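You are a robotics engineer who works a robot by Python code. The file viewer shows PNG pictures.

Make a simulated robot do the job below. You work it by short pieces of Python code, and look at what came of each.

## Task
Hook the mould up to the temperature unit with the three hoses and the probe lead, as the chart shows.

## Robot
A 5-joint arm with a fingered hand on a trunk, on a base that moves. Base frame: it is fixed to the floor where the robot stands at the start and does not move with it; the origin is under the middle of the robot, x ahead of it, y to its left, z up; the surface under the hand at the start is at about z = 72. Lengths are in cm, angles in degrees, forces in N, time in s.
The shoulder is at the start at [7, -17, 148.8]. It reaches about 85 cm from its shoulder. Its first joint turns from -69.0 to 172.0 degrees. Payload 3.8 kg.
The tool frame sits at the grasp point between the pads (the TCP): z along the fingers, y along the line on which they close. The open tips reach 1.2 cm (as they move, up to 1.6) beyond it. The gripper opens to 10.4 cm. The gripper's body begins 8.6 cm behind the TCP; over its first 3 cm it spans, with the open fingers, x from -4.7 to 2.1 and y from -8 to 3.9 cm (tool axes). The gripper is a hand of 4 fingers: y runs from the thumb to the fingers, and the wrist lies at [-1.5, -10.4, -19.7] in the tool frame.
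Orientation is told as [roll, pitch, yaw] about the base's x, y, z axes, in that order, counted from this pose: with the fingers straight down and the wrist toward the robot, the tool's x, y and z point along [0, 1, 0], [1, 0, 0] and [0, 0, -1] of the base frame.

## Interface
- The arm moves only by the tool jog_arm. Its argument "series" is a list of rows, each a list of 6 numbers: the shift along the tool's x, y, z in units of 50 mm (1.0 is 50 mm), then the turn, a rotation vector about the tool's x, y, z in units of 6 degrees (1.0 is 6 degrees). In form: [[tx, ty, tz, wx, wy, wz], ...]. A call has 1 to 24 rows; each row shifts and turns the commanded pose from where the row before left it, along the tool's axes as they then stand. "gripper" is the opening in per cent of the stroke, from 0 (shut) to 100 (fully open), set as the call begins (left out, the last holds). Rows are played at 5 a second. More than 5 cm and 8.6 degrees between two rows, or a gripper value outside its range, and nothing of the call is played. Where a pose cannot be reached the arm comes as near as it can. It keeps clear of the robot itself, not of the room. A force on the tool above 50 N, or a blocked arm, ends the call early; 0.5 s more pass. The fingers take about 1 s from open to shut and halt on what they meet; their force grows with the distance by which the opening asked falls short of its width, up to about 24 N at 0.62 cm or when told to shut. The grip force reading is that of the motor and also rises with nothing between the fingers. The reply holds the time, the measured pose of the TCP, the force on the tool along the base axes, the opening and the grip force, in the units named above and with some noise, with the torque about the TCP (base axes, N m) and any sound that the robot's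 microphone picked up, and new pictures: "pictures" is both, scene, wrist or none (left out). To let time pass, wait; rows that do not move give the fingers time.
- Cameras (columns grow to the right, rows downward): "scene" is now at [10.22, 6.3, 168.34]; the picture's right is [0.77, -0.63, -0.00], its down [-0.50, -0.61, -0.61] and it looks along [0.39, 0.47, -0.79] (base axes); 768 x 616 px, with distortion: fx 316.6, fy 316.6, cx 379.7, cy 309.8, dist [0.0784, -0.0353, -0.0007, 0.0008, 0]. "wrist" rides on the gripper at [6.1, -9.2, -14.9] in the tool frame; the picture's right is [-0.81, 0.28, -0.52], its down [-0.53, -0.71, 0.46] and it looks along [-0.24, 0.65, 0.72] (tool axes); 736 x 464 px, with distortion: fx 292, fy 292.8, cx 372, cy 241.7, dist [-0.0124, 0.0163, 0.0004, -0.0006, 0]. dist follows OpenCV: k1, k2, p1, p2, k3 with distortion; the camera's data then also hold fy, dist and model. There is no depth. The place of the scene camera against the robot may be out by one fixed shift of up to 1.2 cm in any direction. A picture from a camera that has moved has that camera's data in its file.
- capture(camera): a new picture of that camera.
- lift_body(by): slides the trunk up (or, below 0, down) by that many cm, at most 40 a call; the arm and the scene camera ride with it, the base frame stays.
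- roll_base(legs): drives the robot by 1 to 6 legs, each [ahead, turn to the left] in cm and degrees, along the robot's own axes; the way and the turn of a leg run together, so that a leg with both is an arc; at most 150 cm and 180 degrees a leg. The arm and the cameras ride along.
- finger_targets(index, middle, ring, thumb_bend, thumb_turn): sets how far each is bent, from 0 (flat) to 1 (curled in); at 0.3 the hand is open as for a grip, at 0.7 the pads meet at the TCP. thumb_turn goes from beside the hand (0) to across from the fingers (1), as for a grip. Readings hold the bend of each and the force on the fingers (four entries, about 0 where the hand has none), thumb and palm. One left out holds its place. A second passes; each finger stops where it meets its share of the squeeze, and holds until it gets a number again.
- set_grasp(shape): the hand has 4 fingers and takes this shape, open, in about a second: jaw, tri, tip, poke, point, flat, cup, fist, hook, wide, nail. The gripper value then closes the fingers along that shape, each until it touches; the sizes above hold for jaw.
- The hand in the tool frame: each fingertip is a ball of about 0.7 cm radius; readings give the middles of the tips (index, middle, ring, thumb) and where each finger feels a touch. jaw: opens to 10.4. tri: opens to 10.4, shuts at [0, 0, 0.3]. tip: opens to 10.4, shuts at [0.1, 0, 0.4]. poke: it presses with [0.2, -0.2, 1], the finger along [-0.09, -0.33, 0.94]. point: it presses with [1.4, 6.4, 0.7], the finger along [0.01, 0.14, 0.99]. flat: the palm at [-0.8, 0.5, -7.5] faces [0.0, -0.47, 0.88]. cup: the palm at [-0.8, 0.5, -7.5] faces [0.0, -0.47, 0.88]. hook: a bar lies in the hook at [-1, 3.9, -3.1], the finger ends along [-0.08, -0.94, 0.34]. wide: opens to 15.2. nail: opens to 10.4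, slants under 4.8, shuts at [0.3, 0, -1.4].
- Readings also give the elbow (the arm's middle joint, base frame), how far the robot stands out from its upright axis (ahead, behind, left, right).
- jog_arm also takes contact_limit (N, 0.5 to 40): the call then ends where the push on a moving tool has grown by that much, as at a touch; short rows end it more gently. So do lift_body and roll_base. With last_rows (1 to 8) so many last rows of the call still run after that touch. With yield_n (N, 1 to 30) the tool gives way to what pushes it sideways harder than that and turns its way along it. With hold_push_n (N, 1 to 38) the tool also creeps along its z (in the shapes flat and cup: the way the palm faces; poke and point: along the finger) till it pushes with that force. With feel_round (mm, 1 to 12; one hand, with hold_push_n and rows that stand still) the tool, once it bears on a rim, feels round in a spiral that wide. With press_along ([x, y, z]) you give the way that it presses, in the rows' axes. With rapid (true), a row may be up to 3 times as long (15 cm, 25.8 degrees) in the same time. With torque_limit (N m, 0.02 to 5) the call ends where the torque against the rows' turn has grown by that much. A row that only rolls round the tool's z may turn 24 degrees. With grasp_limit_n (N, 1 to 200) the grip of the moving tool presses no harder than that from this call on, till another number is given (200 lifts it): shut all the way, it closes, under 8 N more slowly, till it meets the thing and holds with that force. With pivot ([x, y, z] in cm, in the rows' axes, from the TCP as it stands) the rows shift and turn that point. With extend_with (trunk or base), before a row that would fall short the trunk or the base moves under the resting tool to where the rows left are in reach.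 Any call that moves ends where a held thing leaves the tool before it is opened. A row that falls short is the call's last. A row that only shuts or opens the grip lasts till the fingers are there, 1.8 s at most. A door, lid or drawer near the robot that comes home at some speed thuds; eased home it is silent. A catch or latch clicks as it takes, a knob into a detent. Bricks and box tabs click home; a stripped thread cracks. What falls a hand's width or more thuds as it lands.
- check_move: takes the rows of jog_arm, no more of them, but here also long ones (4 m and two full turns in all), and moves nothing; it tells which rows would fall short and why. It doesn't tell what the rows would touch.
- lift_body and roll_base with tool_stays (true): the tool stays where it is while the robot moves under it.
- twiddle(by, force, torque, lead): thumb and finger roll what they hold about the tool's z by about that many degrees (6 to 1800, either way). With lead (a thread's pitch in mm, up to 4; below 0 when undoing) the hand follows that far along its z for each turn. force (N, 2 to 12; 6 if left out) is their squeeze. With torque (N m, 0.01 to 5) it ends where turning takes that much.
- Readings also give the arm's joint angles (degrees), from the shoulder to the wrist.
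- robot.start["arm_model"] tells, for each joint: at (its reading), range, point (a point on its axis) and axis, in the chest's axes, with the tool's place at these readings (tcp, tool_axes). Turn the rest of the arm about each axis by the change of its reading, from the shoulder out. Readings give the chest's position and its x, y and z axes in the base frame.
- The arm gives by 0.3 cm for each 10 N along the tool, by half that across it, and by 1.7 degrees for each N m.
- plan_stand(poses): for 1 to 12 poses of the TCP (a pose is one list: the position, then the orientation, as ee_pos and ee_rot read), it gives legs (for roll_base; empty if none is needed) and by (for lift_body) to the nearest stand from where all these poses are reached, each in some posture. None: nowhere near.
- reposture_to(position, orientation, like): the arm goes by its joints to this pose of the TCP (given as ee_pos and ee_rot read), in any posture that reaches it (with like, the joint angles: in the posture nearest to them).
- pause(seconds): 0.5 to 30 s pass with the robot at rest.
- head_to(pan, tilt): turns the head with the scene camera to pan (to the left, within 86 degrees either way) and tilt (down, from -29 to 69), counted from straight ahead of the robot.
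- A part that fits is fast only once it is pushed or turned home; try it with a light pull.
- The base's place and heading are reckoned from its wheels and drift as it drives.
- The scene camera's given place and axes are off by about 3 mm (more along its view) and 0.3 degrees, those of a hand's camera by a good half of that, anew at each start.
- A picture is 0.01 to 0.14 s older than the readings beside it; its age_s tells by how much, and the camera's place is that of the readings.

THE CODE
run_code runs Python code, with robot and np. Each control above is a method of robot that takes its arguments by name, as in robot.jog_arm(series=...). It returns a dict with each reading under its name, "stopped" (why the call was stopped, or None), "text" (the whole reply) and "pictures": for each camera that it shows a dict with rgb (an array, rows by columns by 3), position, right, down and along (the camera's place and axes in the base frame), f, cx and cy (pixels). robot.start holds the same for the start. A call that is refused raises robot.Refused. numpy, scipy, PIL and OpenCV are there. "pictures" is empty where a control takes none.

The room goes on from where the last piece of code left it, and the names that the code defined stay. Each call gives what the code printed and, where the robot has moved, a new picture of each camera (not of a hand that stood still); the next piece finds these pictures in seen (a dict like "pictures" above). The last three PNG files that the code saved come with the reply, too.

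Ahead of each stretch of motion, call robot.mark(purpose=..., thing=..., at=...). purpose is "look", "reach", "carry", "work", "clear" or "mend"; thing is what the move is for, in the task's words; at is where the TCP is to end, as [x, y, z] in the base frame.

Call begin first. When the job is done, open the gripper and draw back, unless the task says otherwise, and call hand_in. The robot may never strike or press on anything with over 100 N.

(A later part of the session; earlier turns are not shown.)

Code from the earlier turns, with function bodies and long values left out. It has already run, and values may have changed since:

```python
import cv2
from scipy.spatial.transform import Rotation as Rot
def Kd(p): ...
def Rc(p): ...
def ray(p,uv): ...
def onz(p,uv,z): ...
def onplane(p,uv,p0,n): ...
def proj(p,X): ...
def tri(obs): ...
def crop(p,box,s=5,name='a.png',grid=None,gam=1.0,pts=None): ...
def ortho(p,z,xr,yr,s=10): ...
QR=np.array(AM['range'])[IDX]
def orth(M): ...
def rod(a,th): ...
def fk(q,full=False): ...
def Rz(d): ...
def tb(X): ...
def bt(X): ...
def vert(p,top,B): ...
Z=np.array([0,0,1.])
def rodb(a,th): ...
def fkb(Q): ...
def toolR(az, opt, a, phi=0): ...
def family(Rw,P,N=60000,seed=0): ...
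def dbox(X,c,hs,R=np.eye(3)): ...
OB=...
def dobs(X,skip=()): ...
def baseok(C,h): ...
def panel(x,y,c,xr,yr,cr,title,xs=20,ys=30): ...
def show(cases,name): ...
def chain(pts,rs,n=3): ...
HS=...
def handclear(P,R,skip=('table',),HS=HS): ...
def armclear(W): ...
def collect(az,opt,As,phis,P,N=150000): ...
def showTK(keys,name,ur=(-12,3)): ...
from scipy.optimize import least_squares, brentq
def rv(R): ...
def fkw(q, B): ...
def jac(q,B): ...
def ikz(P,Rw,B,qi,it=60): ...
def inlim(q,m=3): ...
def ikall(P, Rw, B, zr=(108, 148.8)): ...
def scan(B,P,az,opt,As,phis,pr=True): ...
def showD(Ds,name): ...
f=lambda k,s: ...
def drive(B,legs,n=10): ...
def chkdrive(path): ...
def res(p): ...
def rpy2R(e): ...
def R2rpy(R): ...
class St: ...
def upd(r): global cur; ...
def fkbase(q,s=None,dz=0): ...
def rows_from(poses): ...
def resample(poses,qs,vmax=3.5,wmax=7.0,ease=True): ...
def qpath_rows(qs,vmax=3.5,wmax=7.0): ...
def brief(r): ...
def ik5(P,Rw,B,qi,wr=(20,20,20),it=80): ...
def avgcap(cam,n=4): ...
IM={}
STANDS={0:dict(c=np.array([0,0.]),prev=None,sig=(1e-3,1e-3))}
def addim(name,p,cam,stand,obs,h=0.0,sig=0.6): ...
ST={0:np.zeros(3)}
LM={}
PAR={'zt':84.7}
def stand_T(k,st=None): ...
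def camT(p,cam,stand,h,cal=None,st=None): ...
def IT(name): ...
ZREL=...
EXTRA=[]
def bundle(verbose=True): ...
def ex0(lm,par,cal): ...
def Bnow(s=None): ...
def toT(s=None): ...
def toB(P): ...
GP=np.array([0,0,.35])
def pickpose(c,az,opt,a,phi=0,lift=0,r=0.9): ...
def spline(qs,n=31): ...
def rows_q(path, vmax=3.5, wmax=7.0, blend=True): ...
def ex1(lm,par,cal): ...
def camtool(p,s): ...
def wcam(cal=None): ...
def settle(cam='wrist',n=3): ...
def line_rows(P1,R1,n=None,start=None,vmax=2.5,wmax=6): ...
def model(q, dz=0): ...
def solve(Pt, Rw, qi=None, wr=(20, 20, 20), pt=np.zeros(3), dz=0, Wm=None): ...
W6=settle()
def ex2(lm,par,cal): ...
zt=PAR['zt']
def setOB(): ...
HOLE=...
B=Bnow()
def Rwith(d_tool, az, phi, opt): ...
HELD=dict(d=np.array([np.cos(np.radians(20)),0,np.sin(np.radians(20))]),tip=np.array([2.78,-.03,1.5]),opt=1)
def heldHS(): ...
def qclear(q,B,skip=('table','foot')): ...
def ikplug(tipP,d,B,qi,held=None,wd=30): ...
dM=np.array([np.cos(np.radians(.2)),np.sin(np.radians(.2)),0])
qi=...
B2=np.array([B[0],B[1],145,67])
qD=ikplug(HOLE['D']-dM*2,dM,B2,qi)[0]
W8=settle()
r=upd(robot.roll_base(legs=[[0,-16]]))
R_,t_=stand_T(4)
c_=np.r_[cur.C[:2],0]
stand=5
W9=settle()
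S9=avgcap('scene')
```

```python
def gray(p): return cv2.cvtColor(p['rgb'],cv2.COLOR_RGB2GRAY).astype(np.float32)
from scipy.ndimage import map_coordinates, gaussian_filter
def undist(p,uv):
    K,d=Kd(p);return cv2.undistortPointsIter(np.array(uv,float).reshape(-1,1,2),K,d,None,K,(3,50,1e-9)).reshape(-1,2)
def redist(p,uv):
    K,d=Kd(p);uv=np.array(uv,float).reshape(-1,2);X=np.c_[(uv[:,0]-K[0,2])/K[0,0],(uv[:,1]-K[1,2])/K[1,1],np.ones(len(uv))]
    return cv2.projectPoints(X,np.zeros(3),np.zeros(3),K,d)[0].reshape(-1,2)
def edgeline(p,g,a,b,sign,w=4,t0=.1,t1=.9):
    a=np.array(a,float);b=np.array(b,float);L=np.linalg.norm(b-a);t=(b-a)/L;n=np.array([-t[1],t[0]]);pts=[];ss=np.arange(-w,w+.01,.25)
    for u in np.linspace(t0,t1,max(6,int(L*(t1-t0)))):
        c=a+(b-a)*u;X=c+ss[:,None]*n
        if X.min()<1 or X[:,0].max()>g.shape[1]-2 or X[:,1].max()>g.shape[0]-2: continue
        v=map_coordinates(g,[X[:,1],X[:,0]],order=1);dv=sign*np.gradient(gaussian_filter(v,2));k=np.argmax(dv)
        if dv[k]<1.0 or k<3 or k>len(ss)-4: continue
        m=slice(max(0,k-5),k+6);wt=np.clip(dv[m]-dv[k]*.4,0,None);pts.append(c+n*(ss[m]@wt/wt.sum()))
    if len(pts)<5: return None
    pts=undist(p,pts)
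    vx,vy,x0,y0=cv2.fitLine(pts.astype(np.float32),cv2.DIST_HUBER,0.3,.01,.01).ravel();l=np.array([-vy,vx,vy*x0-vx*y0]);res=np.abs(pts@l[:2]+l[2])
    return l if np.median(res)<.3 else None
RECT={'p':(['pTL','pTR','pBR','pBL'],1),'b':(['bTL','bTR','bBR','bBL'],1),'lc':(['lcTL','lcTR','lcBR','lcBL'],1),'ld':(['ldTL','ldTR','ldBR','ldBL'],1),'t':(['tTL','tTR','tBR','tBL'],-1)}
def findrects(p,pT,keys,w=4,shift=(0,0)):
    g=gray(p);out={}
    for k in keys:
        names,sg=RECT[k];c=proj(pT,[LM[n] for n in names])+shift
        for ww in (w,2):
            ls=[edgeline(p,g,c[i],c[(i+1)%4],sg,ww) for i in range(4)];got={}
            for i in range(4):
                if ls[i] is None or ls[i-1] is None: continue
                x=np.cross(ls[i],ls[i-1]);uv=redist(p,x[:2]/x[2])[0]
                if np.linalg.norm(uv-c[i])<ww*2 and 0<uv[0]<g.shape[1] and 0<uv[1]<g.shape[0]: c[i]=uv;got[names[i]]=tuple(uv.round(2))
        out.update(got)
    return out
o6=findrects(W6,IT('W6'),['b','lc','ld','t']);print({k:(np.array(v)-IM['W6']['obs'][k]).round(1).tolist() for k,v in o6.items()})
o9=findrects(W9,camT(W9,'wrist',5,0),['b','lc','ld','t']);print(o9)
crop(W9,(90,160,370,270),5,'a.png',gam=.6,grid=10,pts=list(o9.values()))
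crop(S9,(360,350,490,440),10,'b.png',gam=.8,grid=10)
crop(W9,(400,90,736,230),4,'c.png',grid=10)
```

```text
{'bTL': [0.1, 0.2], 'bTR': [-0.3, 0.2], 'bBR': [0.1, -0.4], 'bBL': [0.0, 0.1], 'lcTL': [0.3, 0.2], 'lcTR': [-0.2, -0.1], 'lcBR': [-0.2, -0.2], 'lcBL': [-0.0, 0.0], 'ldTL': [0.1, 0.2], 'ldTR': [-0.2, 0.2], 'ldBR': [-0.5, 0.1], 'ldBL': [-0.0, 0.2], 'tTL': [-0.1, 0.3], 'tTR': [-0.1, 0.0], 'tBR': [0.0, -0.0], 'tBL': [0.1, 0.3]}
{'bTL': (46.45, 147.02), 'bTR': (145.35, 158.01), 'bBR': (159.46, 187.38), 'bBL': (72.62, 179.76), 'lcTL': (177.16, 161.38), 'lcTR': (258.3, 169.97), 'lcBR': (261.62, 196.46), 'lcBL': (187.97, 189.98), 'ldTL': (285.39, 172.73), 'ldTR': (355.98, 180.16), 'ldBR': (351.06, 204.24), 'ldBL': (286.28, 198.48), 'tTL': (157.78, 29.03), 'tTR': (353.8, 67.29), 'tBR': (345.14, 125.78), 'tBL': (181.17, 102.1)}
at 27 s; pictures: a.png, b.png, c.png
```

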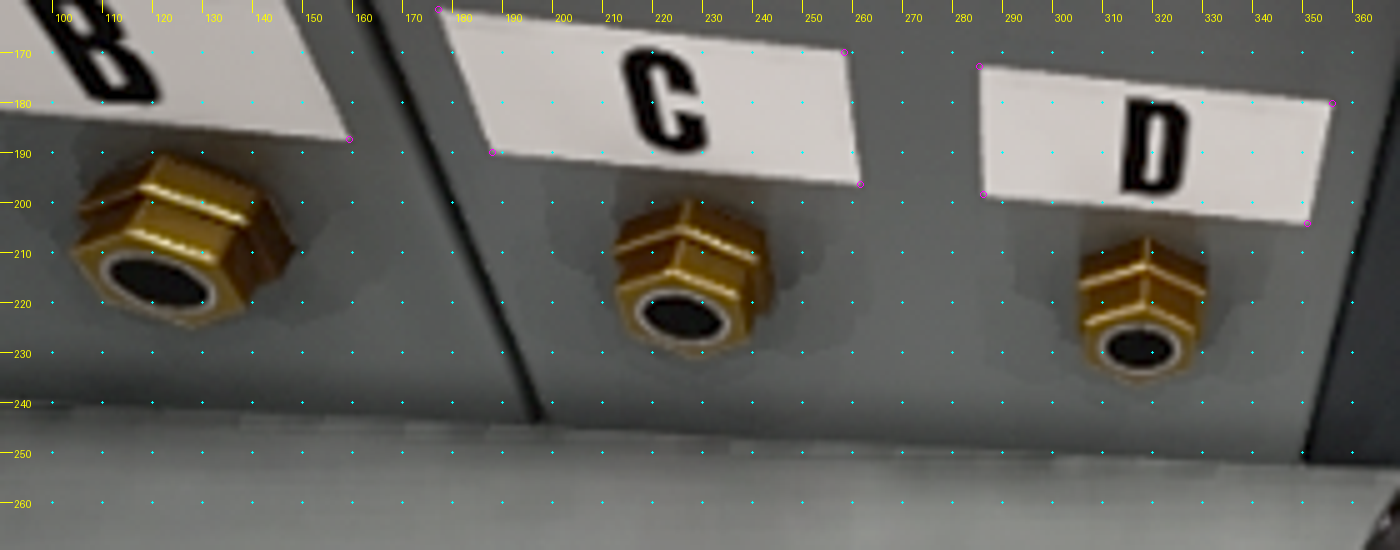

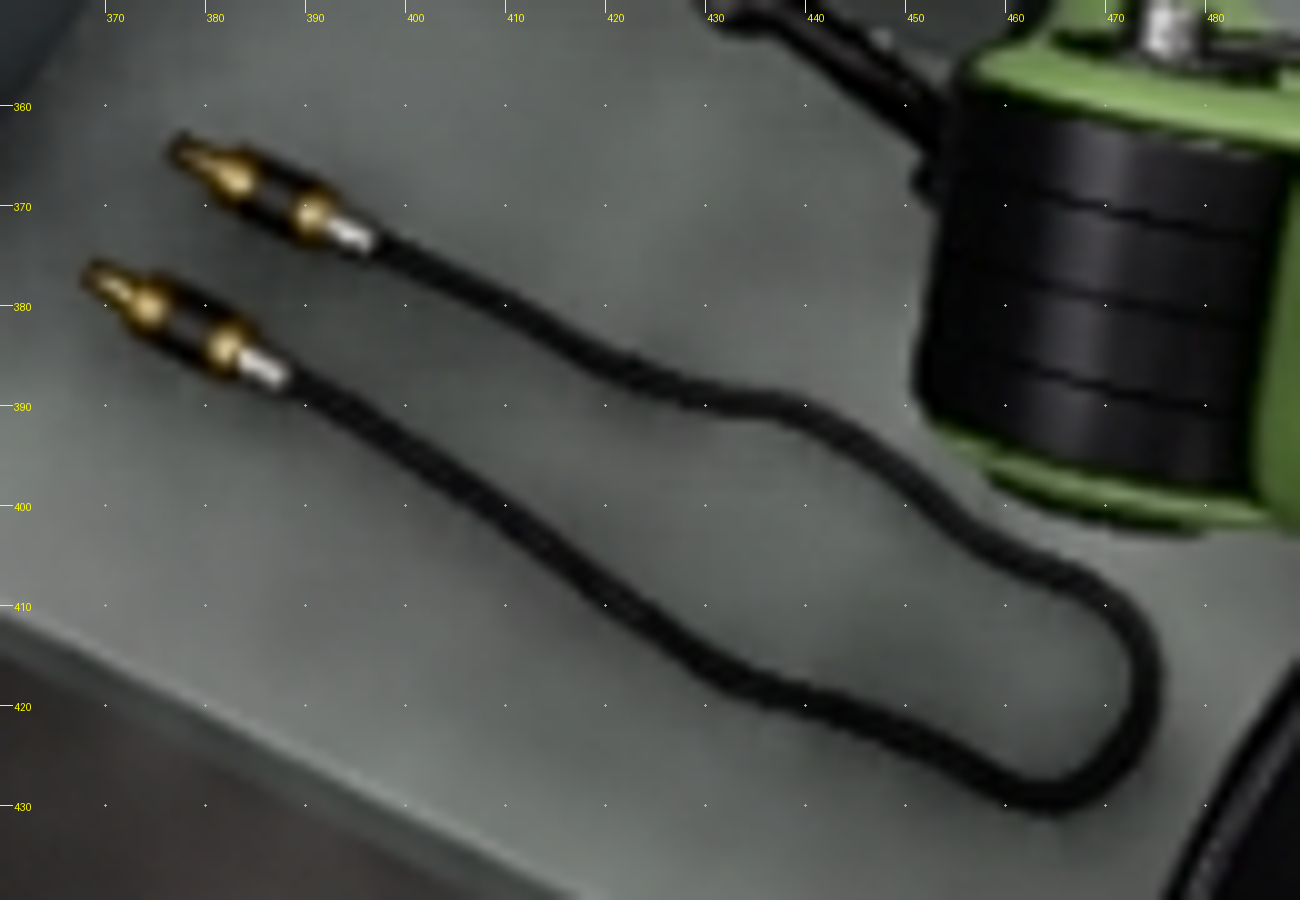

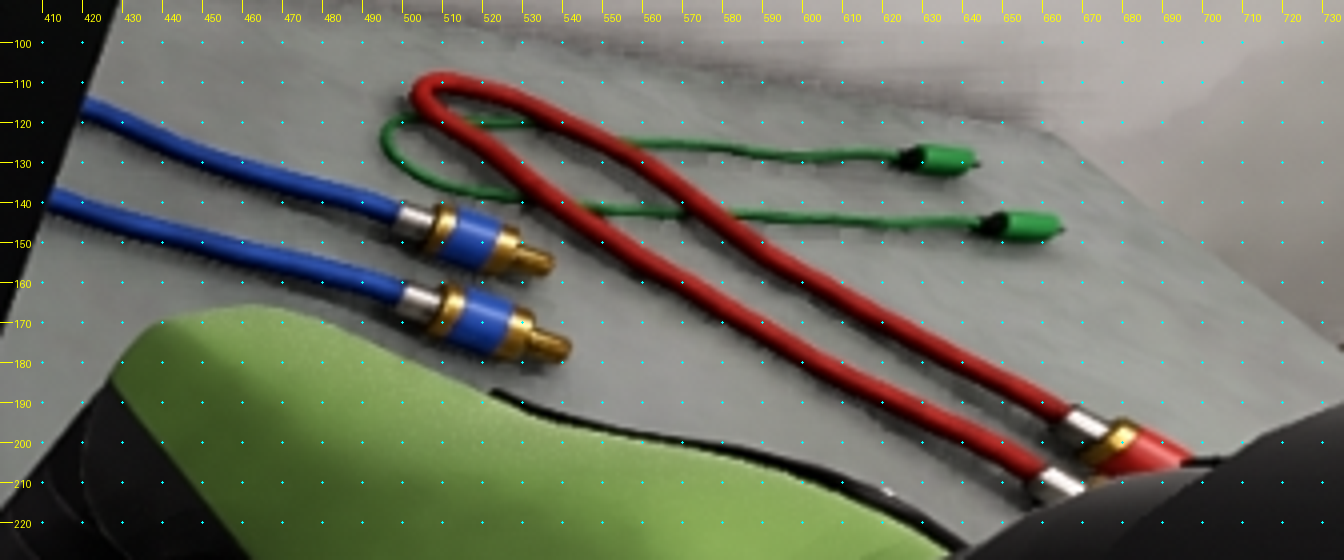

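```python
IM['W6']['obs'].update(o6)
o9.update(hB=(121.8,216.3),hC=(225.9,223.1),hD=(317.5,229.3),seam0=(197.3,244.3),u1t=(541,177),u2t=(537,155.7),g1t=(644,130),g2t=(665.3,146.7),tabBR=(662,122.3))
addim('W9',W9,'wrist',5,o9,sig=.5)
LM['hC']=HOLE['C'].copy();LM['hD']=HOLE['D'].copy();LM['seam0']=np.array([41,48.75,zt]);ZREL['seam0']=(0.0,.08)
def ex3(lm,par,cal):
    e=[(lm['seam0'][0]-par['uf']-.05)/.05]
    for k,l in (('hC','lc'),('hD','ld')):
        e+=[(lm[k][2]-lm['hB'][2])/.02,(lm[k][0]-lm['hB'][0]-par['kf']*(lm[k][1]-lm['hB'][1]))/.02,(lm[k][1]-np.mean([lm[l+c][1] for c in('TL','TR','BL','BR')]))/.03]
    return e
EXTRA.append(ex3)
bundle();zt=PAR['zt']
for k in ('hA','hB','hC','hD','hP','k2t','k2f','u1t','g1t','seam0','uTBR'): print(k,LM[k],end='; ')
pS=camT(S9,'scene',5,cur.h);print('\nS9 check',proj(pS,LM['k1t']),proj(pS,LM['k1e']))
a_,b_=onz(pS,(376.8,364.3),zt+1),onz(pS,(396.7,374),zt+1);print(a_,b_)
p8=camT(W8,'wrist',4,0);print([onz(p8,v,zt+1) for v in[(309.3,315),(331,322.5),(372,336.3),(389.5,342)]])
p9=IT('W9');print([onz(p9,v,zt+1) for v in[(114,433.5)]])
B=Bnow();print(B)
for h in (B[3],70,74):
    print(h);scan((B[0],B[1],0,h),(28.8,52,zt+1),86,1,[8,11,14],[-3,0,3])
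```

```text
CAL {'sr': array([ 0.01,  0.16, -0.01]), 'sp': array([0.05, 0.07, 0.3 ]), 'ss': array([ 0.06, -0.11, -0.15]), 'wr': array([-0.06, -0.06,  0.11]), 'wp': array([ 0.28, -0.16, -0.2 ])} 
ST {0: array([ 0.,  0., -0.]), 1: array([-0.06,  0.46, -0.11]), 2: array([ 0.02,  0.57, -0.15]), 3: array([-0.04,  0.67, -0.04]), 4: array([-0.02,  0.69, -0.1 ]), 5: array([-0.03,  0.73, -0.14])} 
PAR {'zt': 85.3739611304792, 'uf': 40.93465581115504, 'kf': -0.0003597506335271109}
S0 rms 0.26 uBFR [0.8  0.09]
S1 rms 0.27 uTFR [ 0.91 -0.28]
S2 rms 0.41 u2t [-0.21 -1.  ]
W0 rms 0.38 g2t [-0.59  0.5 ]
S3 rms 0.27 uBFR [-0.74  0.09]
W4 rms 0.31 mTBR [ 0.8  -0.38]
W5 rms 0.30 tBR [-0.62  0.23]
W6 rms 0.18 k1f [-0.28  0.58]
W9 rms 0.09 tabBR [ 0.16 -0.23]
hA [39.75 57.79 89.73]; hB [39.75 51.72 89.73]; hC [39.75 45.71 89.73]; hD [39.76 39.67 89.73]; hP [39.79 54.74 96.74]; k2t [29.65 54.76 86.35]; k2f [29.5  53.12 86.33]; u1t [53.88 11.21 86.35]; g1t [ 73.26 -22.    86.02]; seam0 [40.99 48.79 85.39]; uTBR [ 38.42  58.6  107.81]; 
S9 check [368.5 377.3] [388.89 387.9 ]
[28.74 54.92 86.37] [28.46 49.19 86.37]
[array([28.66, 54.98, 86.37]), array([28.57, 53.38, 86.37]), array([28.42, 50.37, 86.37]), array([28.37, 49.09, 86.37])]
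[array([28.52, 49.07, 86.37])]
[-20.49  26.36 136.63  66.48]
66.48054807937518
  a 8 phi 3 q [   2.   30.  123. -108.   77.] z 123.7 armclear 2.3 hand 1.1
  a 11 phi 0 q [   3.   33.  129. -111.   78.] z 120.0 armclear -0.7 hand 1.9
  a 11 phi 3 q [  -2.   31.  122. -101.   81.] z 125.9 armclear 4.4 hand 1.9
  a 14 phi 0 q [  -1.   33.  128. -104.   83.] z 122.1 armclear 1.3 hand 2.8
  a 14 phi 3 q [ -5.  31. 121. -95.  84.] z 127.4 armclear 6.0 hand 2.8
70
  a 8 phi 0 q [  -4.   35.  124. -106.   84.] z 124.6 armclear 3.4 hand 1.1
  a 8 phi 3 q [ -6.  33. 117. -97.  85.] z 129.7 armclear 6.1 hand 1.1
  a 11 phi -3 q [  -3.   38.  130. -109.   86.] z 121.1 armclear 1.0 hand 2.0
  a 11 phi 0 q [  -7.   36.  124. -100.   88.] z 125.9 armclear 4.4 hand 1.9
  a 11 phi 3 q [ -9.  33. 117. -92.  88.] z 130.8 armclear 7.1 hand 1.9
  a 14 phi -3 q [  -7.   39.  130. -103.   90.] z 122.3 armclear 1.9 hand 2.8
  a 14 phi 0 q [-10.  37. 124. -95.  91.] z 126.8 armclear 5.1 hand 2.8
  a 14 phi 3 q [-11.  34. 117. -87.  91.] z 131.5 armclear 8.1 hand 2.8
74
  a 8 phi -3 q [ -10.   41.  125. -103.   92.] z 125.6 armclear 3.3 hand 1.1
  a 8 phi 0 q [-12.  38. 119. -96.  93.] z 130.0 armclear 6.1 hand 1.1
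  a 8 phi 3 q [-12.  35. 111. -88.  92.] z 134.5 armclear 6.1 hand 1.1
  a 11 phi -3 q [-13.  42. 125. -99.  96.] z 126.3 armclear 3.8 hand 2.0
  a 11 phi 0 q [-14.  39. 119. -92.  96.] z 130.4 armclear 6.7 hand 1.9
  a 11 phi 3 q [-15.  36. 112. -84.  95.] z 134.9 armclear 7.1 hand 1.9
  a 14 phi -3 q [-16.  43. 126. -95. 100.] z 126.6 armclear 4.1 hand 2.8
  a 14 phi 0 q [-17.  40. 120. -88. 100.] z 130.6 armclear 6.8 hand 2.8
  a 14 phi 3 q [-17.  37. 112. -81.  99.] z 134.9 armclear 8.1 hand 2.8
at 27 s; pictures: none, as the robot has not moved
```

```python
setOB();HELD=None
HOLE={k:LM['h'+k].copy() for k in 'ABCDP'}
class Halt(Exception): pass
def go(fn,ok=None,quiet=False,**kw):
    r=upd(getattr(robot,fn)(**kw))
    if not quiet or r['stopped']: print('['+fn+']',end=' ');brief(r)
    if r['stopped'] and not(ok and ok in r['stopped']): raise Halt(r['stopped'])
    return r
def newstand(sig=(.5,.6)):
    global stand
    k=max(STANDS)+1;STANDS[k]=dict(c=cur.C[:2].copy(),prev=stand,sig=sig);R_,t_=stand_T(stand);c_=np.r_[cur.C[:2],0];ST[k]=np.r_[(R_@c_+t_-tb(c_))[:2],ST[stand][2]];stand=k
def clearb(Q,B,hs,zmin=None):
    p,R,W=fkb(Q);Rh=Rz(B[3]);c=np.array(B[:3]);p=p@Rh.T+c;R=Rh@R;W=W@Rh.T+c
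    X=np.einsum('nij,kj->nki',R,hs[:,:3])+p[:,None]
    return p,R,(dobs(X,('foot',))-hs[:,3]).min(1),armclear(W)
def planq(qa,qb,B,margin=3.0,n=25,vias=None,extra=None):
    hs=heldHS();ts=np.linspace(0,1,n);qa=np.array(qa,float);qb=np.array(qb,float)
    bas=np.stack([np.sin(np.pi*ts),np.sin(2*np.pi*ts),np.sin(3*np.pi*ts)],1);lin=qa+(qb-qa)*ts[:,None]
    _,_,c0,a0=clearb(np.array([qa,qb]),B,hs)
    def f(x):
        Q=lin+bas@x.reshape(3,5);p,R,c,a=clearb(Q,B,hs)
        d=np.r_[0,np.cumsum(np.linalg.norm(np.diff(p,axis=0),axis=1))]
        need=np.minimum(margin,np.minimum(c0[0]+.6*d,c0[1]+.6*(d[-1]-d)))
        e=[np.diff(Q,axis=0).ravel()*.15,np.diff(p,axis=0).ravel()*.5,3*np.clip(need-c,0,None),2*np.clip(min(3,a0.min())-a,0,None),np.clip(QR[:,0]+4-Q,0,None).ravel(),np.clip(Q-QR[:,1]+4,0,None).ravel()]
        if extra: e.append(np.ravel(extra(Q,p,R)))
        return np.concatenate(e)
    x0=np.zeros(15)
    if vias is not None: x0[:5]=np.array(vias)-(qa+qb)/2
    s=least_squares(f,x0,diff_step=None,max_nfev=60);Q=lin+bas@s.x.reshape(3,5);p,R,c,a=clearb(Q,B,hs)
    return Q,p,c,a
def showpath(Q,p,c,a,k=3):
    for i in list(range(0,len(Q)-1,k))+[len(Q)-1]: print('   ',np.round(Q[i]),p[i].round(1),'hand %.1f arm %.1f'%(c[i],a[i]))
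def pickpose(c,az,opt,a,phi=0,lift=0):
    Rw=toolR(az,opt,a,phi);low=min((Rw@t)[2] for t in np.array([[.83,2.2,.39],[-.89,2.2,.42],[0,-2.25,.28]]))
    P=np.array([c[0],c[1],0.])-Rw@GP;P[2]=zt+.75-low+lift;return P,Rw
P,Rw=pickpose((28.62,51.85),87,1,12,2);B=Bnow()
(qk,zk),=ikall(P,Rw,B);print(P,qk,zk,qclear(qk,[B[0],B[1],zk,B[3]]))
Q,p,c,a=planq(cur.q,qk,B);showpath(Q,p,c,a)
rows,qq=rows_q(Q);print(len(rows),robot.check_move(series=rows)['text'])
```

```text
[28.63 51.78 86.8 ] [  -2.75   31.45  123.86 -100.61   81.06] 125.03045572495998 (2.5, 3.7)
    [-36.  53. 116. -73. 130.] [34.2 36.6 89.5] hand 2.5 arm 9.1
    [-32.  50. 118. -77. 124.] [33.1 38.2 90.2] hand 3.4 arm 10.3
    [-29.  47. 120. -81. 118.] [32.3 40.  91.1] hand 4.3 arm 11.1
    [-24.  45. 121. -84. 112.] [31.8 42.1 92.2] hand 4.8 arm 11.6
    [-20.  42. 122. -88. 105.] [31.4 44.1 93.4] hand 5.2 arm 11.3
    [-16.  40. 123. -91.  99.] [30.7 46.1 94.6] hand 5.8 arm 11.0
    [-12.  37. 123. -94.  93.] [30.  48.  95.8] hand 6.4 arm 10.8
    [ -7.  34. 124. -97.  87.] [29.3 49.9 97. ] hand 6.2 arm 10.7
    [  -3.   31.  124. -101.   81.] [28.6 51.8 98.4] hand 5.4 arm 10.5
7 every row is in reach
fingertips at the last pose, as now bent (base frame): [[16.6, 56.8, 98.0], [15.8, 55.5, 97.9], [16.3, 52.6, 104.2], [15.8, 56.4, 98.2]]
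at 27 s; pictures: scene, wrist
```

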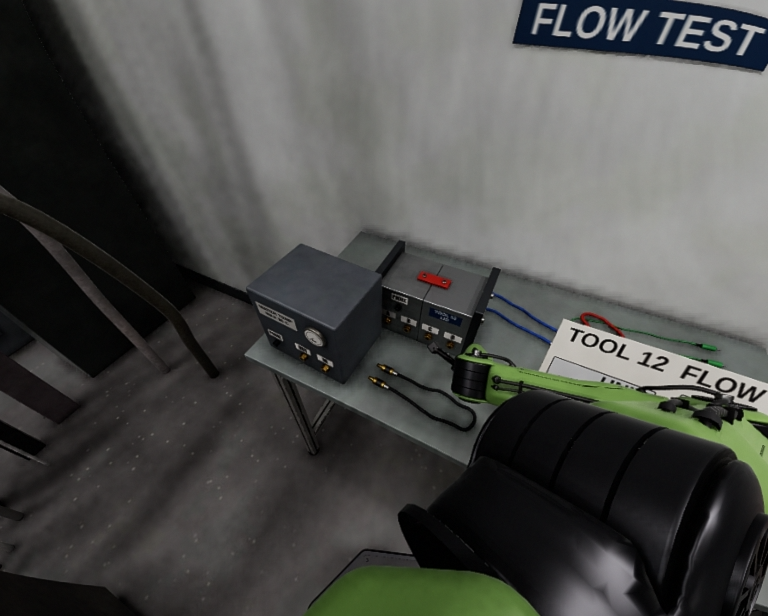

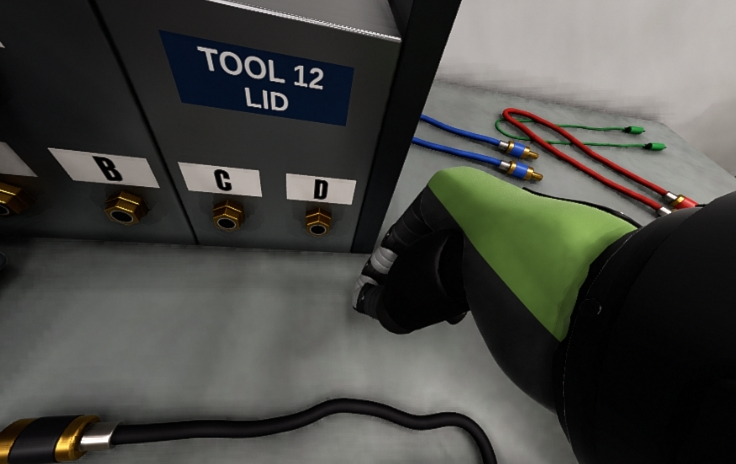

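```python
robot.mark(purpose="mend",thing="black hose, first plug: grip it again",at=toB(P).round(1).tolist())
dz=zk-B[2]
q1,e1,e2=solve(P,Rw,qk,dz=dz);print(q1,e2)
Q,p,c,a=planq(cur.q,q1,B);rows,qq=rows_q(Q)
go('jog_arm',series=rows,gripper=30);w=settle();print(toT()[0]-P)
go('lift_body',by=round(P[2]+3-toT()[0][2],2));W10=settle();print(toT()[0]-P)
o=findrects(W10,camT(W10,'wrist',stand,0),['b','lc','ld','t']);pT=camT(W10,'wrist',stand,0);print({k:(np.array(v)-proj(pT,LM[k])).round(1).tolist() for k,v in o.items()})
crop(W10,(270,240,430,420),7,'a.png',gam=.7,grid=10,pts=proj(pT,[[28.7,54.93,zt+1],[28.6,53.35,zt+1],LM['k1t']]))
```

```text
[  -2.84   31.19  124.09 -100.63   81.25] [0.08 0.21 0.09]
[jog_arm] stopped None; time_s 29.0; ee_pos [15.8, 56.34, 98.24]; ee_rot [12.0, 2.1, 10.9]; force [-0.2, -0.5, -0.2]; torque [-0.03, 0.0, 0.0]
finger_gap 2.88; gripper_force 0.1; finger forces [0.0, 0.0, 0.0, 0.0, 0.0, 0.0]
fingertips [[0.85, 2.19, 0.38], [-0.82, 2.17, 0.35], [-2.48, -0.75, -5.47], [-0.05, -2.27, 0.34]]
joint angles [-2.7, 31.3, 0.0, 123.8, 0.0, -100.5, 81.1]; chest position [-25.94, 20.03, 136.63]; 
  >> joints allow a turn about the tool's z of: [0.0, 0.0]
[ 0.2  -0.07 11.49]
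[lift_body] stopped None; time_s 30.5; ee_pos [15.66, 56.57, 89.84]; ee_rot [12.3, 2.1, 10.8]; force [-0.7, -0.8, 0.2]; torque [-0.04, -0.03, -0.01]
finger_gap 2.88; gripper_force 0.1; finger forces [0.0, 0.0, 0.0, 0.0, 0.0, 0.1]
fingertips [[0.85, 2.19, 0.38], [-0.82, 2.17, 0.35], [-2.48, -0.75, -5.47], [-0.05, -2.27, 0.34]]
joint angles [-2.7, 31.4, 0.0, 123.8, 0.0, -100.5, 81.2]; chest position [-25.92, 19.88, 128.01]; 
[0.14 0.01 3.02]
{'bTL': [0.1, 1.3], 'bTR': [-0.2, 1.1], 'bBR': [-0.2, 0.9], 'bBL': [0.1, 1.1], 'tTL': [-1.1, 1.8], 'tTR': [-1.4, 1.4], 'tBR': [-1.1, 1.1], 'tBL': [-0.8, 1.5]}
at 31 s; pictures: scene, wrist, a.png
```

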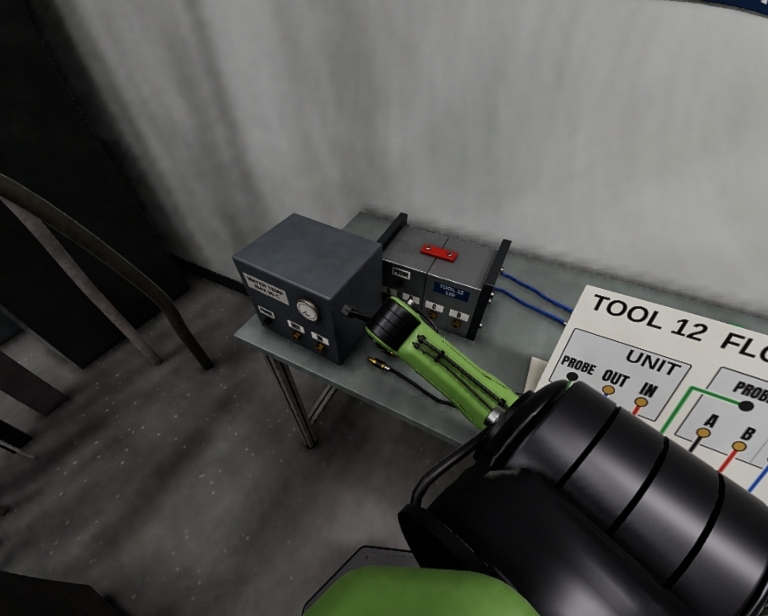

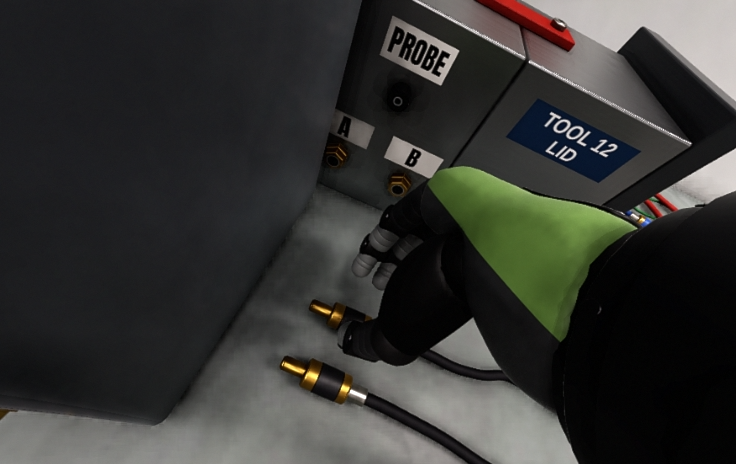

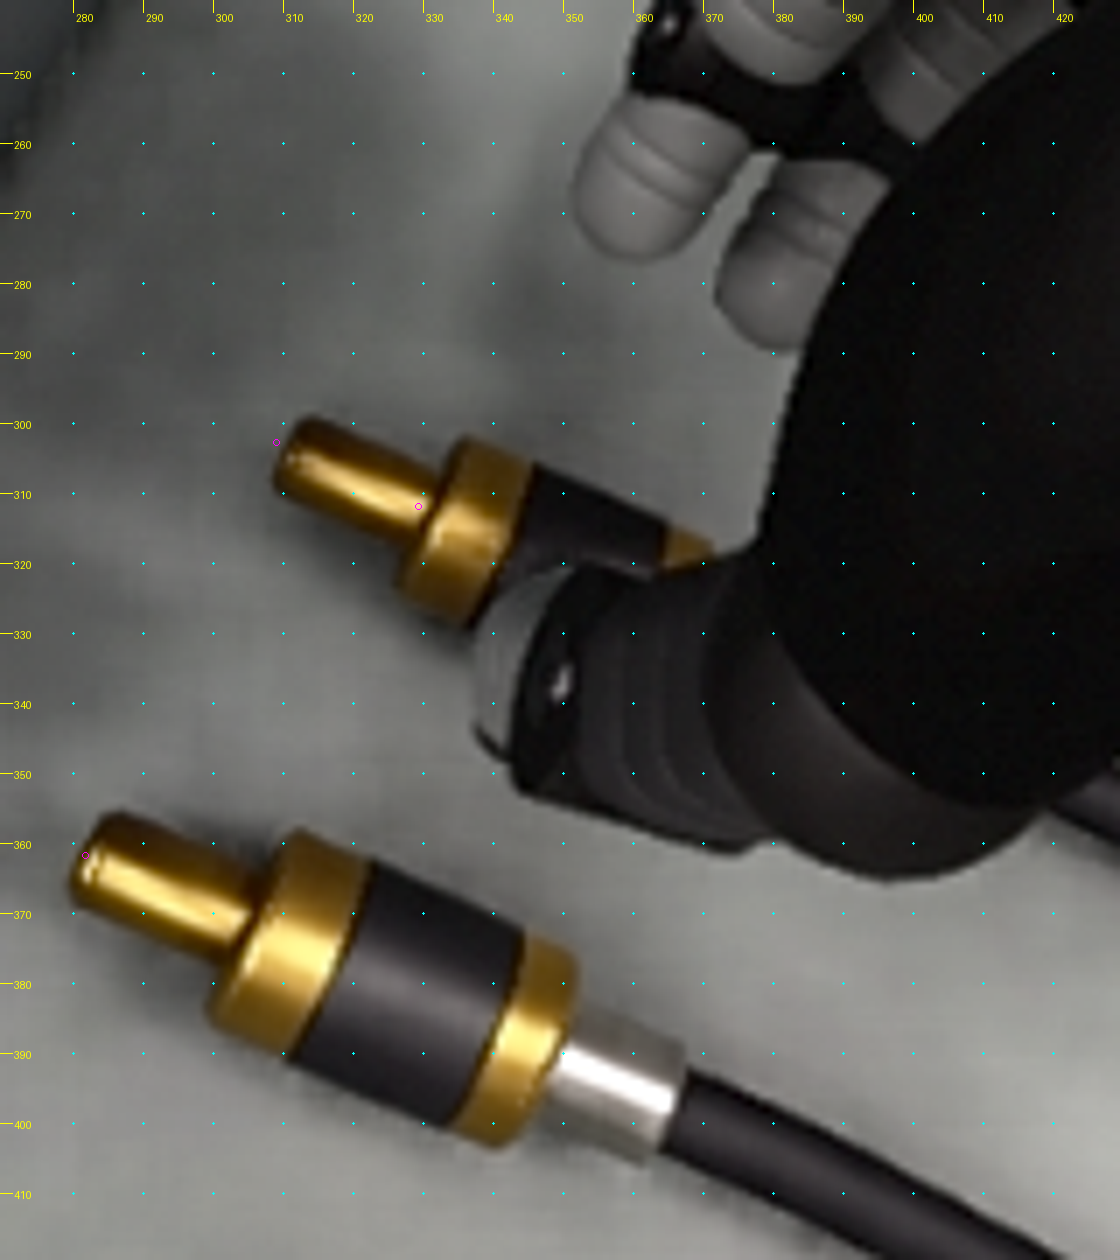

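```python
def locate(p,keys=('p','b','lc','ld','t'),extra=None,w=4,sigp=.3,sigr=.15,pr=True,shift=(0,0)):
    pT=camT(p,'wrist',stand,0);o=findrects(p,pT,keys,w,shift);o.update(extra or {})
    R0=Rc(pT);o0=pT['position']
    def mk(x):
        q=dict(pT);R=Rot.from_rotvec(np.radians(x[3:])).as_matrix()@R0;q.update(position=o0+x[:3],right=R[:,0],down=R[:,1],along=R[:,2]);return q
    X=np.array([LM[k] for k in o]);uv=np.array(list(o.values()))
    s=least_squares(lambda x:np.r_[((proj(mk(x),X)-uv)/.3).ravel(),x[:3]/sigp,x[3:]/sigr],np.zeros(6),loss='soft_l1')
    q=mk(s.x);wc=wcam();R=Rc(q)@Rc(wc).T;P=q['position']-R@wc['position'];q['P']=P;q['R']=R;q['obs']=o
    if pr: print('locate',len(o),'shift',s.x.round(2),'rms %.2f'%np.sqrt(((proj(q,X)-uv)**2).mean()),'TCP',P)
    Rs,t=stand_T(stand);cur.P=Rs.T@(P-t);cur.R=Rs.T@R
    return q
L10=locate(W10)
t_,f_=onz(L10,(310.7,303.7),zt+1),onz(L10,(331.7,313),zt+1);print(t_,f_,[(x-L10['P'])@Rz(87) for x in (t_,f_)],onz(L10,(281.5,361.5),zt+1))
r=go('lift_body',by=-3.6,contact_limit=2,ok='')if False else upd(robot.lift_body(by=-3.6,contact_limit=2));brief(r)
W11=settle();L11=locate(W11);print([(L11['P']+L11['R']@t)[2]-zt for t in cur.tips])
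crop(W11,(270,240,430,420),7,'a.png',gam=.7,grid=10)
```

```text
locate 12 shift [-0.07 -0.01  0.16  0.1   0.03  0.12] rms 0.21 TCP [28.7  51.82 89.97]
[28.66 54.83 86.37] [28.58 53.18 86.37] [array([ 3.01,  0.2 , -3.59]), array([ 1.36,  0.2 , -3.59])] [24.44 55.13 86.37]
stopped the force on the tool changed by as much as was asked; the commanded pose is now the measured one; time_s 33.3; ee_pos [15.67, 56.41, 86.52]; ee_rot [12.2, 2.1, 10.8]; force [-0.6, -0.4, 1.3]; torque [-0.02, 0.0, -0.01]
finger_gap 2.9; gripper_force 0.0; finger forces [0.0, 0.7, 0.1, 0.1, 0.0, 0.1]
fingertips [[0.85, 2.19, 0.38], [-0.82, 2.17, 0.35], [-2.48, -0.75, -5.47], [-0.05, -2.27, 0.34]]
joint angles [-2.7, 31.4, 0.0, 123.7, 0.0, -100.4, 81.2]; chest position [-25.87, 19.9, 124.74]; 
  >> touch: [-, [-1.28, 2.02, 1.27], -, -]
  >> stopped: the force on the tool changed by as much as was asked; the commanded pose is now the measured one
locate 17 shift [-0.08 -0.03 -0.05 -0.03 -0.06  0.09] rms 0.19 TCP [28.81 51.78 86.55]
[0.9087832836442118, 0.5922806510433674, 6.038943954199766, 0.9159743805921181]
at 33 s; pictures: scene, wrist, a.png
```

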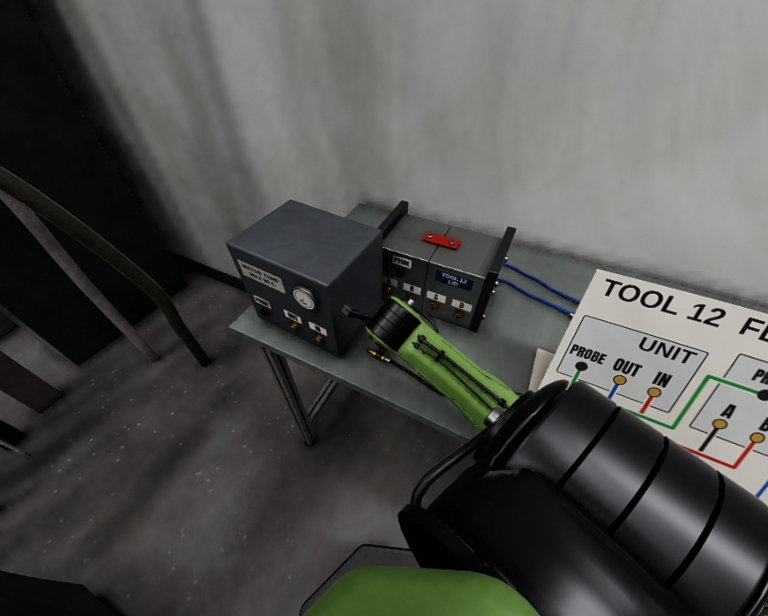

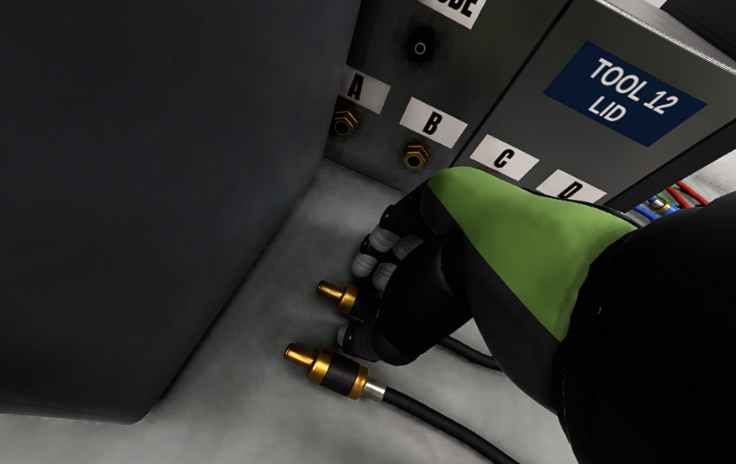

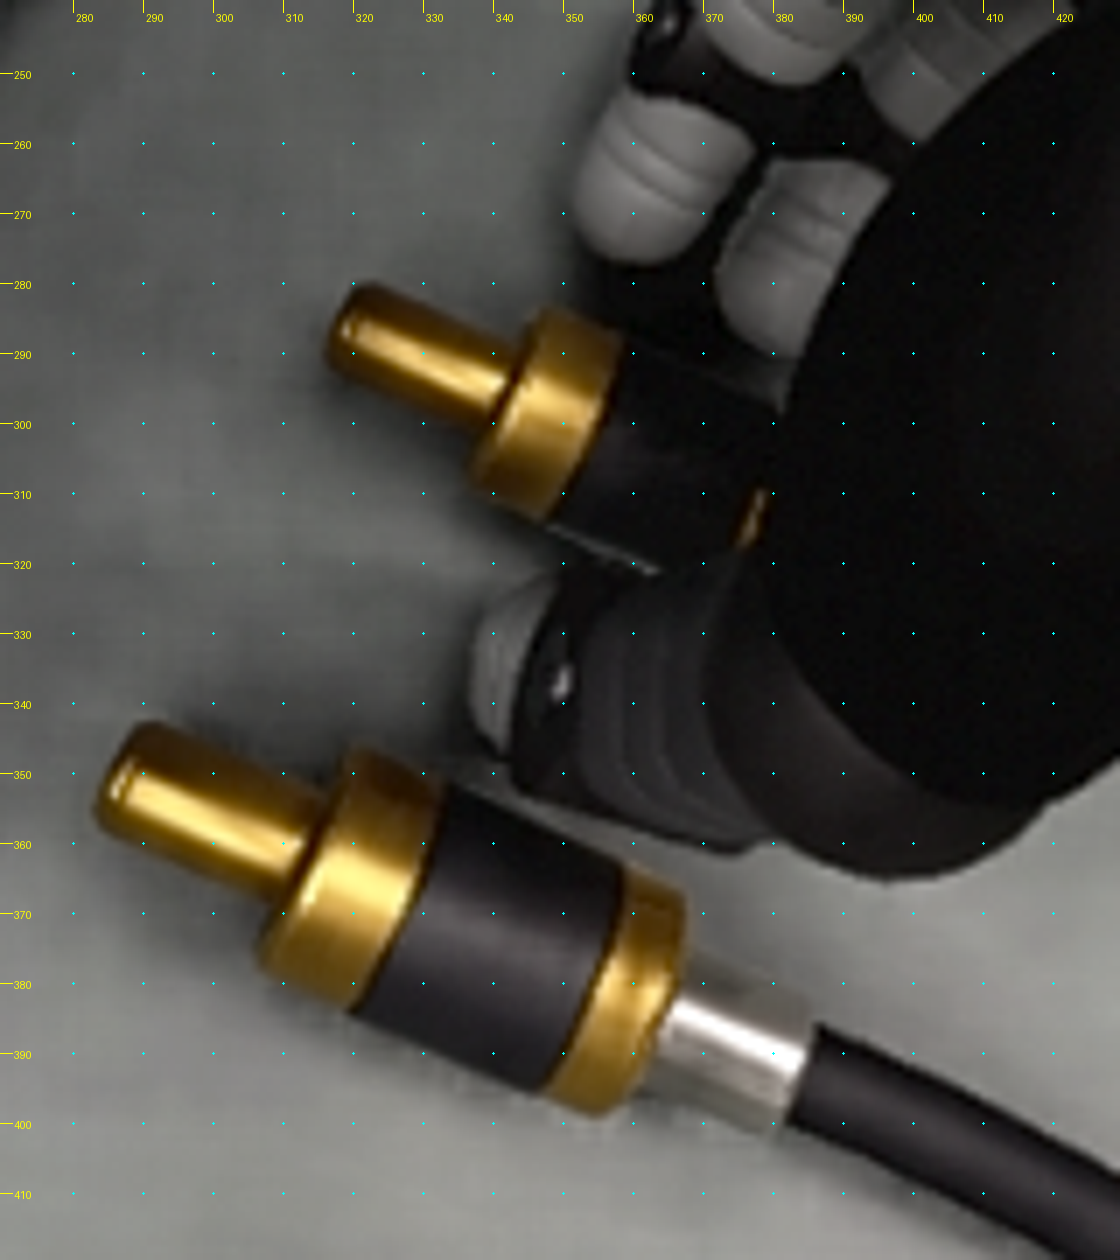

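```python
print((L11['P']+L11['R']@np.array([-1.28,2.02,1.27]))[2])
r=go('jog_arm',series=[[0]*6]*4,gripper=0,grasp_limit_n=8)
W12=settle();L12=locate(W12);crop(W12,(290,250,400,350),10,'a.png',gam=.6,grid=10)
```

```text
84.97658992103491
[jog_arm] stopped None; time_s 35.1; ee_pos [15.65, 56.42, 86.49]; ee_rot [12.3, 2.1, 10.8]; force [-0.1, 0.2, -0.6]; torque [0.02, 0.0, 0.02]
finger_gap 1.28; gripper_force 7.6; finger forces [4.4, 3.6, 0.0, 0.0, 7.8, 0.1]
fingertips [[0.94, 1.27, 0.47], [-0.94, 1.31, 0.32], [-2.5, -0.74, -6.18], [0.04, -1.38, 0.29]]
joint angles [-2.8, 31.4, 0.0, 123.7, 0.0, -100.4, 81.2]; chest position [-25.87, 19.89, 124.74]; 
  >> mean force: [0.11, 0.17, 0.5]
  >> touch: [[0.87, 0.78, 0.44], [-0.94, 0.93, 0.41], -, [-0.04, -0.92, 0.38]]
  >> joints allow a turn about the tool's z of: [0.0, 0.0]
locate 17 shift [-0.09 -0.03 -0.04 -0.   -0.06  0.11] rms 0.37 TCP [28.78 51.8  86.52]
at 35 s; pictures: scene, wrist, a.png
```

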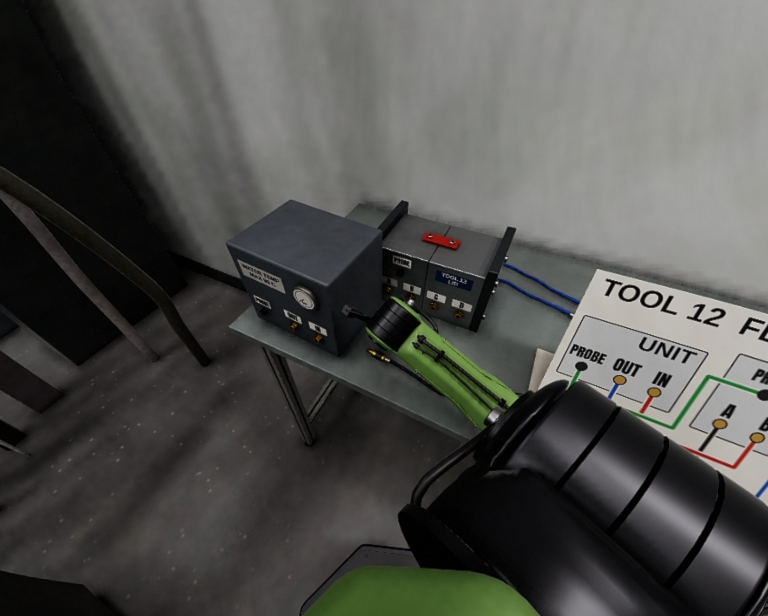

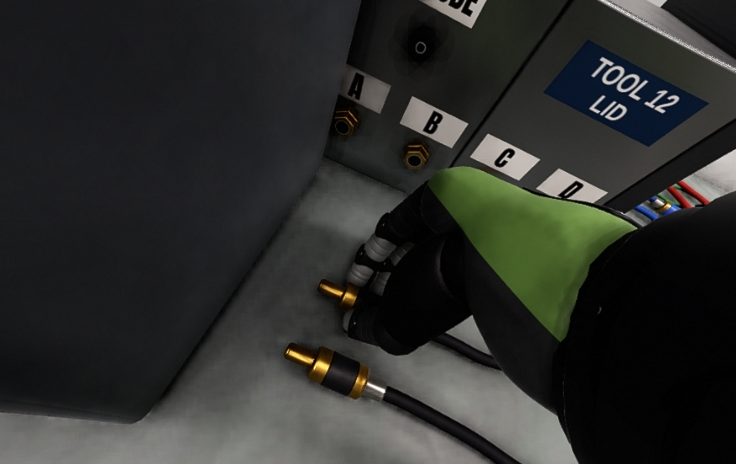

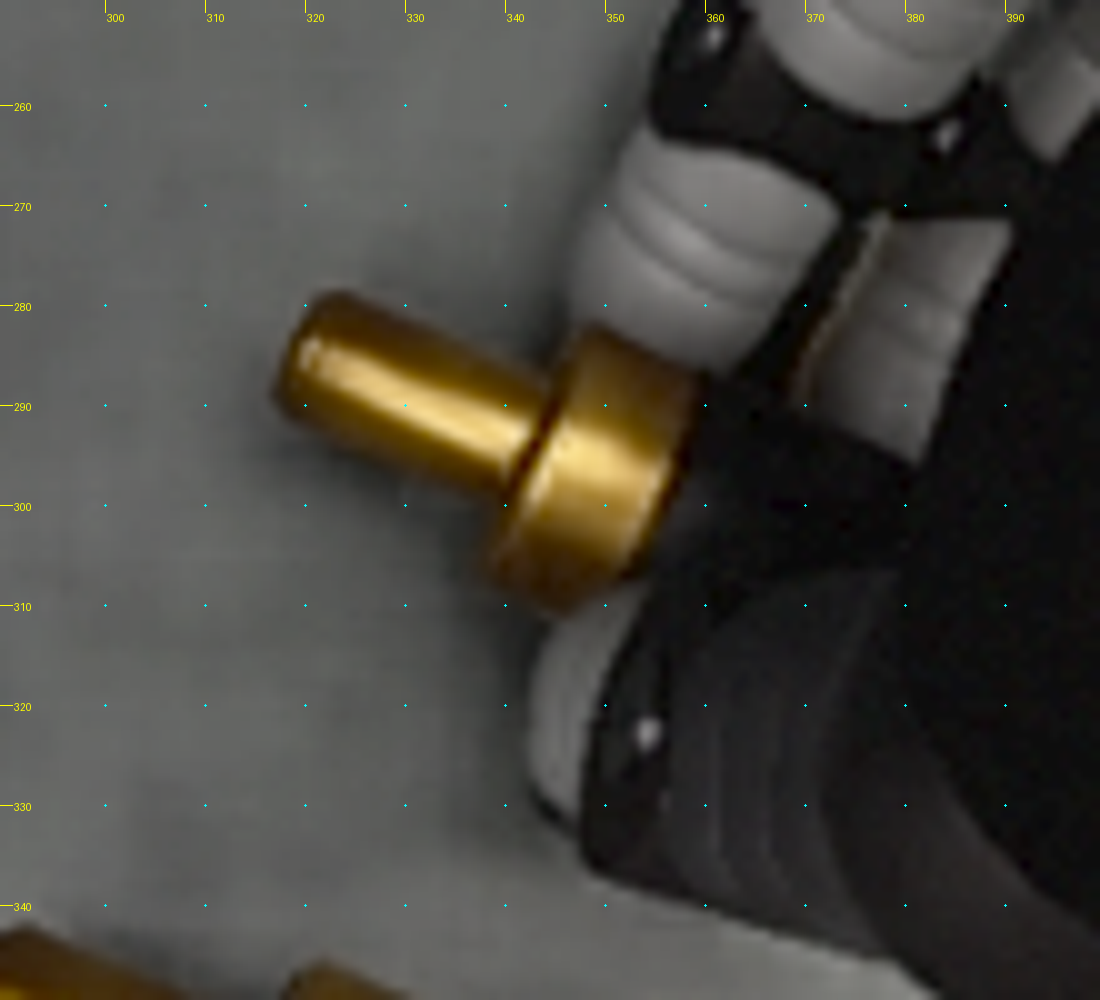

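```python
robot.mark(purpose="carry",thing="black hose, first plug to port D",at=toB(HOLE['D']-dM*1.3).round(1).tolist())
r=go('lift_body',by=8)
W13=settle();L13=locate(W13);crop(W13,(290,250,400,350),10,'a.png',gam=.6,grid=10)
```

```text
[lift_body] stopped None; time_s 36.6; ee_pos [15.72, 56.41, 94.39]; ee_rot [12.1, 2.2, 10.8]; force [0.1, 0.5, -1.4]; torque [-0.02, -0.01, -0.02]
finger_gap 1.27; gripper_force 8.1; finger forces [4.3, 3.7, 0.1, 0.0, 7.7, 0.1]
fingertips [[0.94, 1.27, 0.47], [-0.89, 1.43, 0.48], [-2.53, -0.35, -6.55], [0.04, -1.38, 0.29]]
joint angles [-2.9, 31.3, 0.0, 123.5, 0.0, -99.9, 81.3]; chest position [-25.86, 19.92, 132.94]; 
  >> touch: [[0.87, 0.83, 0.5], [-0.88, 0.91, 0.41], -, [0.04, -0.88, 0.39]]
locate 7 shift [-0.1   0.1   0.09 -0.01  0.01  0.04] rms 0.20 TCP [28.76 51.81 94.57]
at 37 s; pictures: scene, wrist, a.png
```

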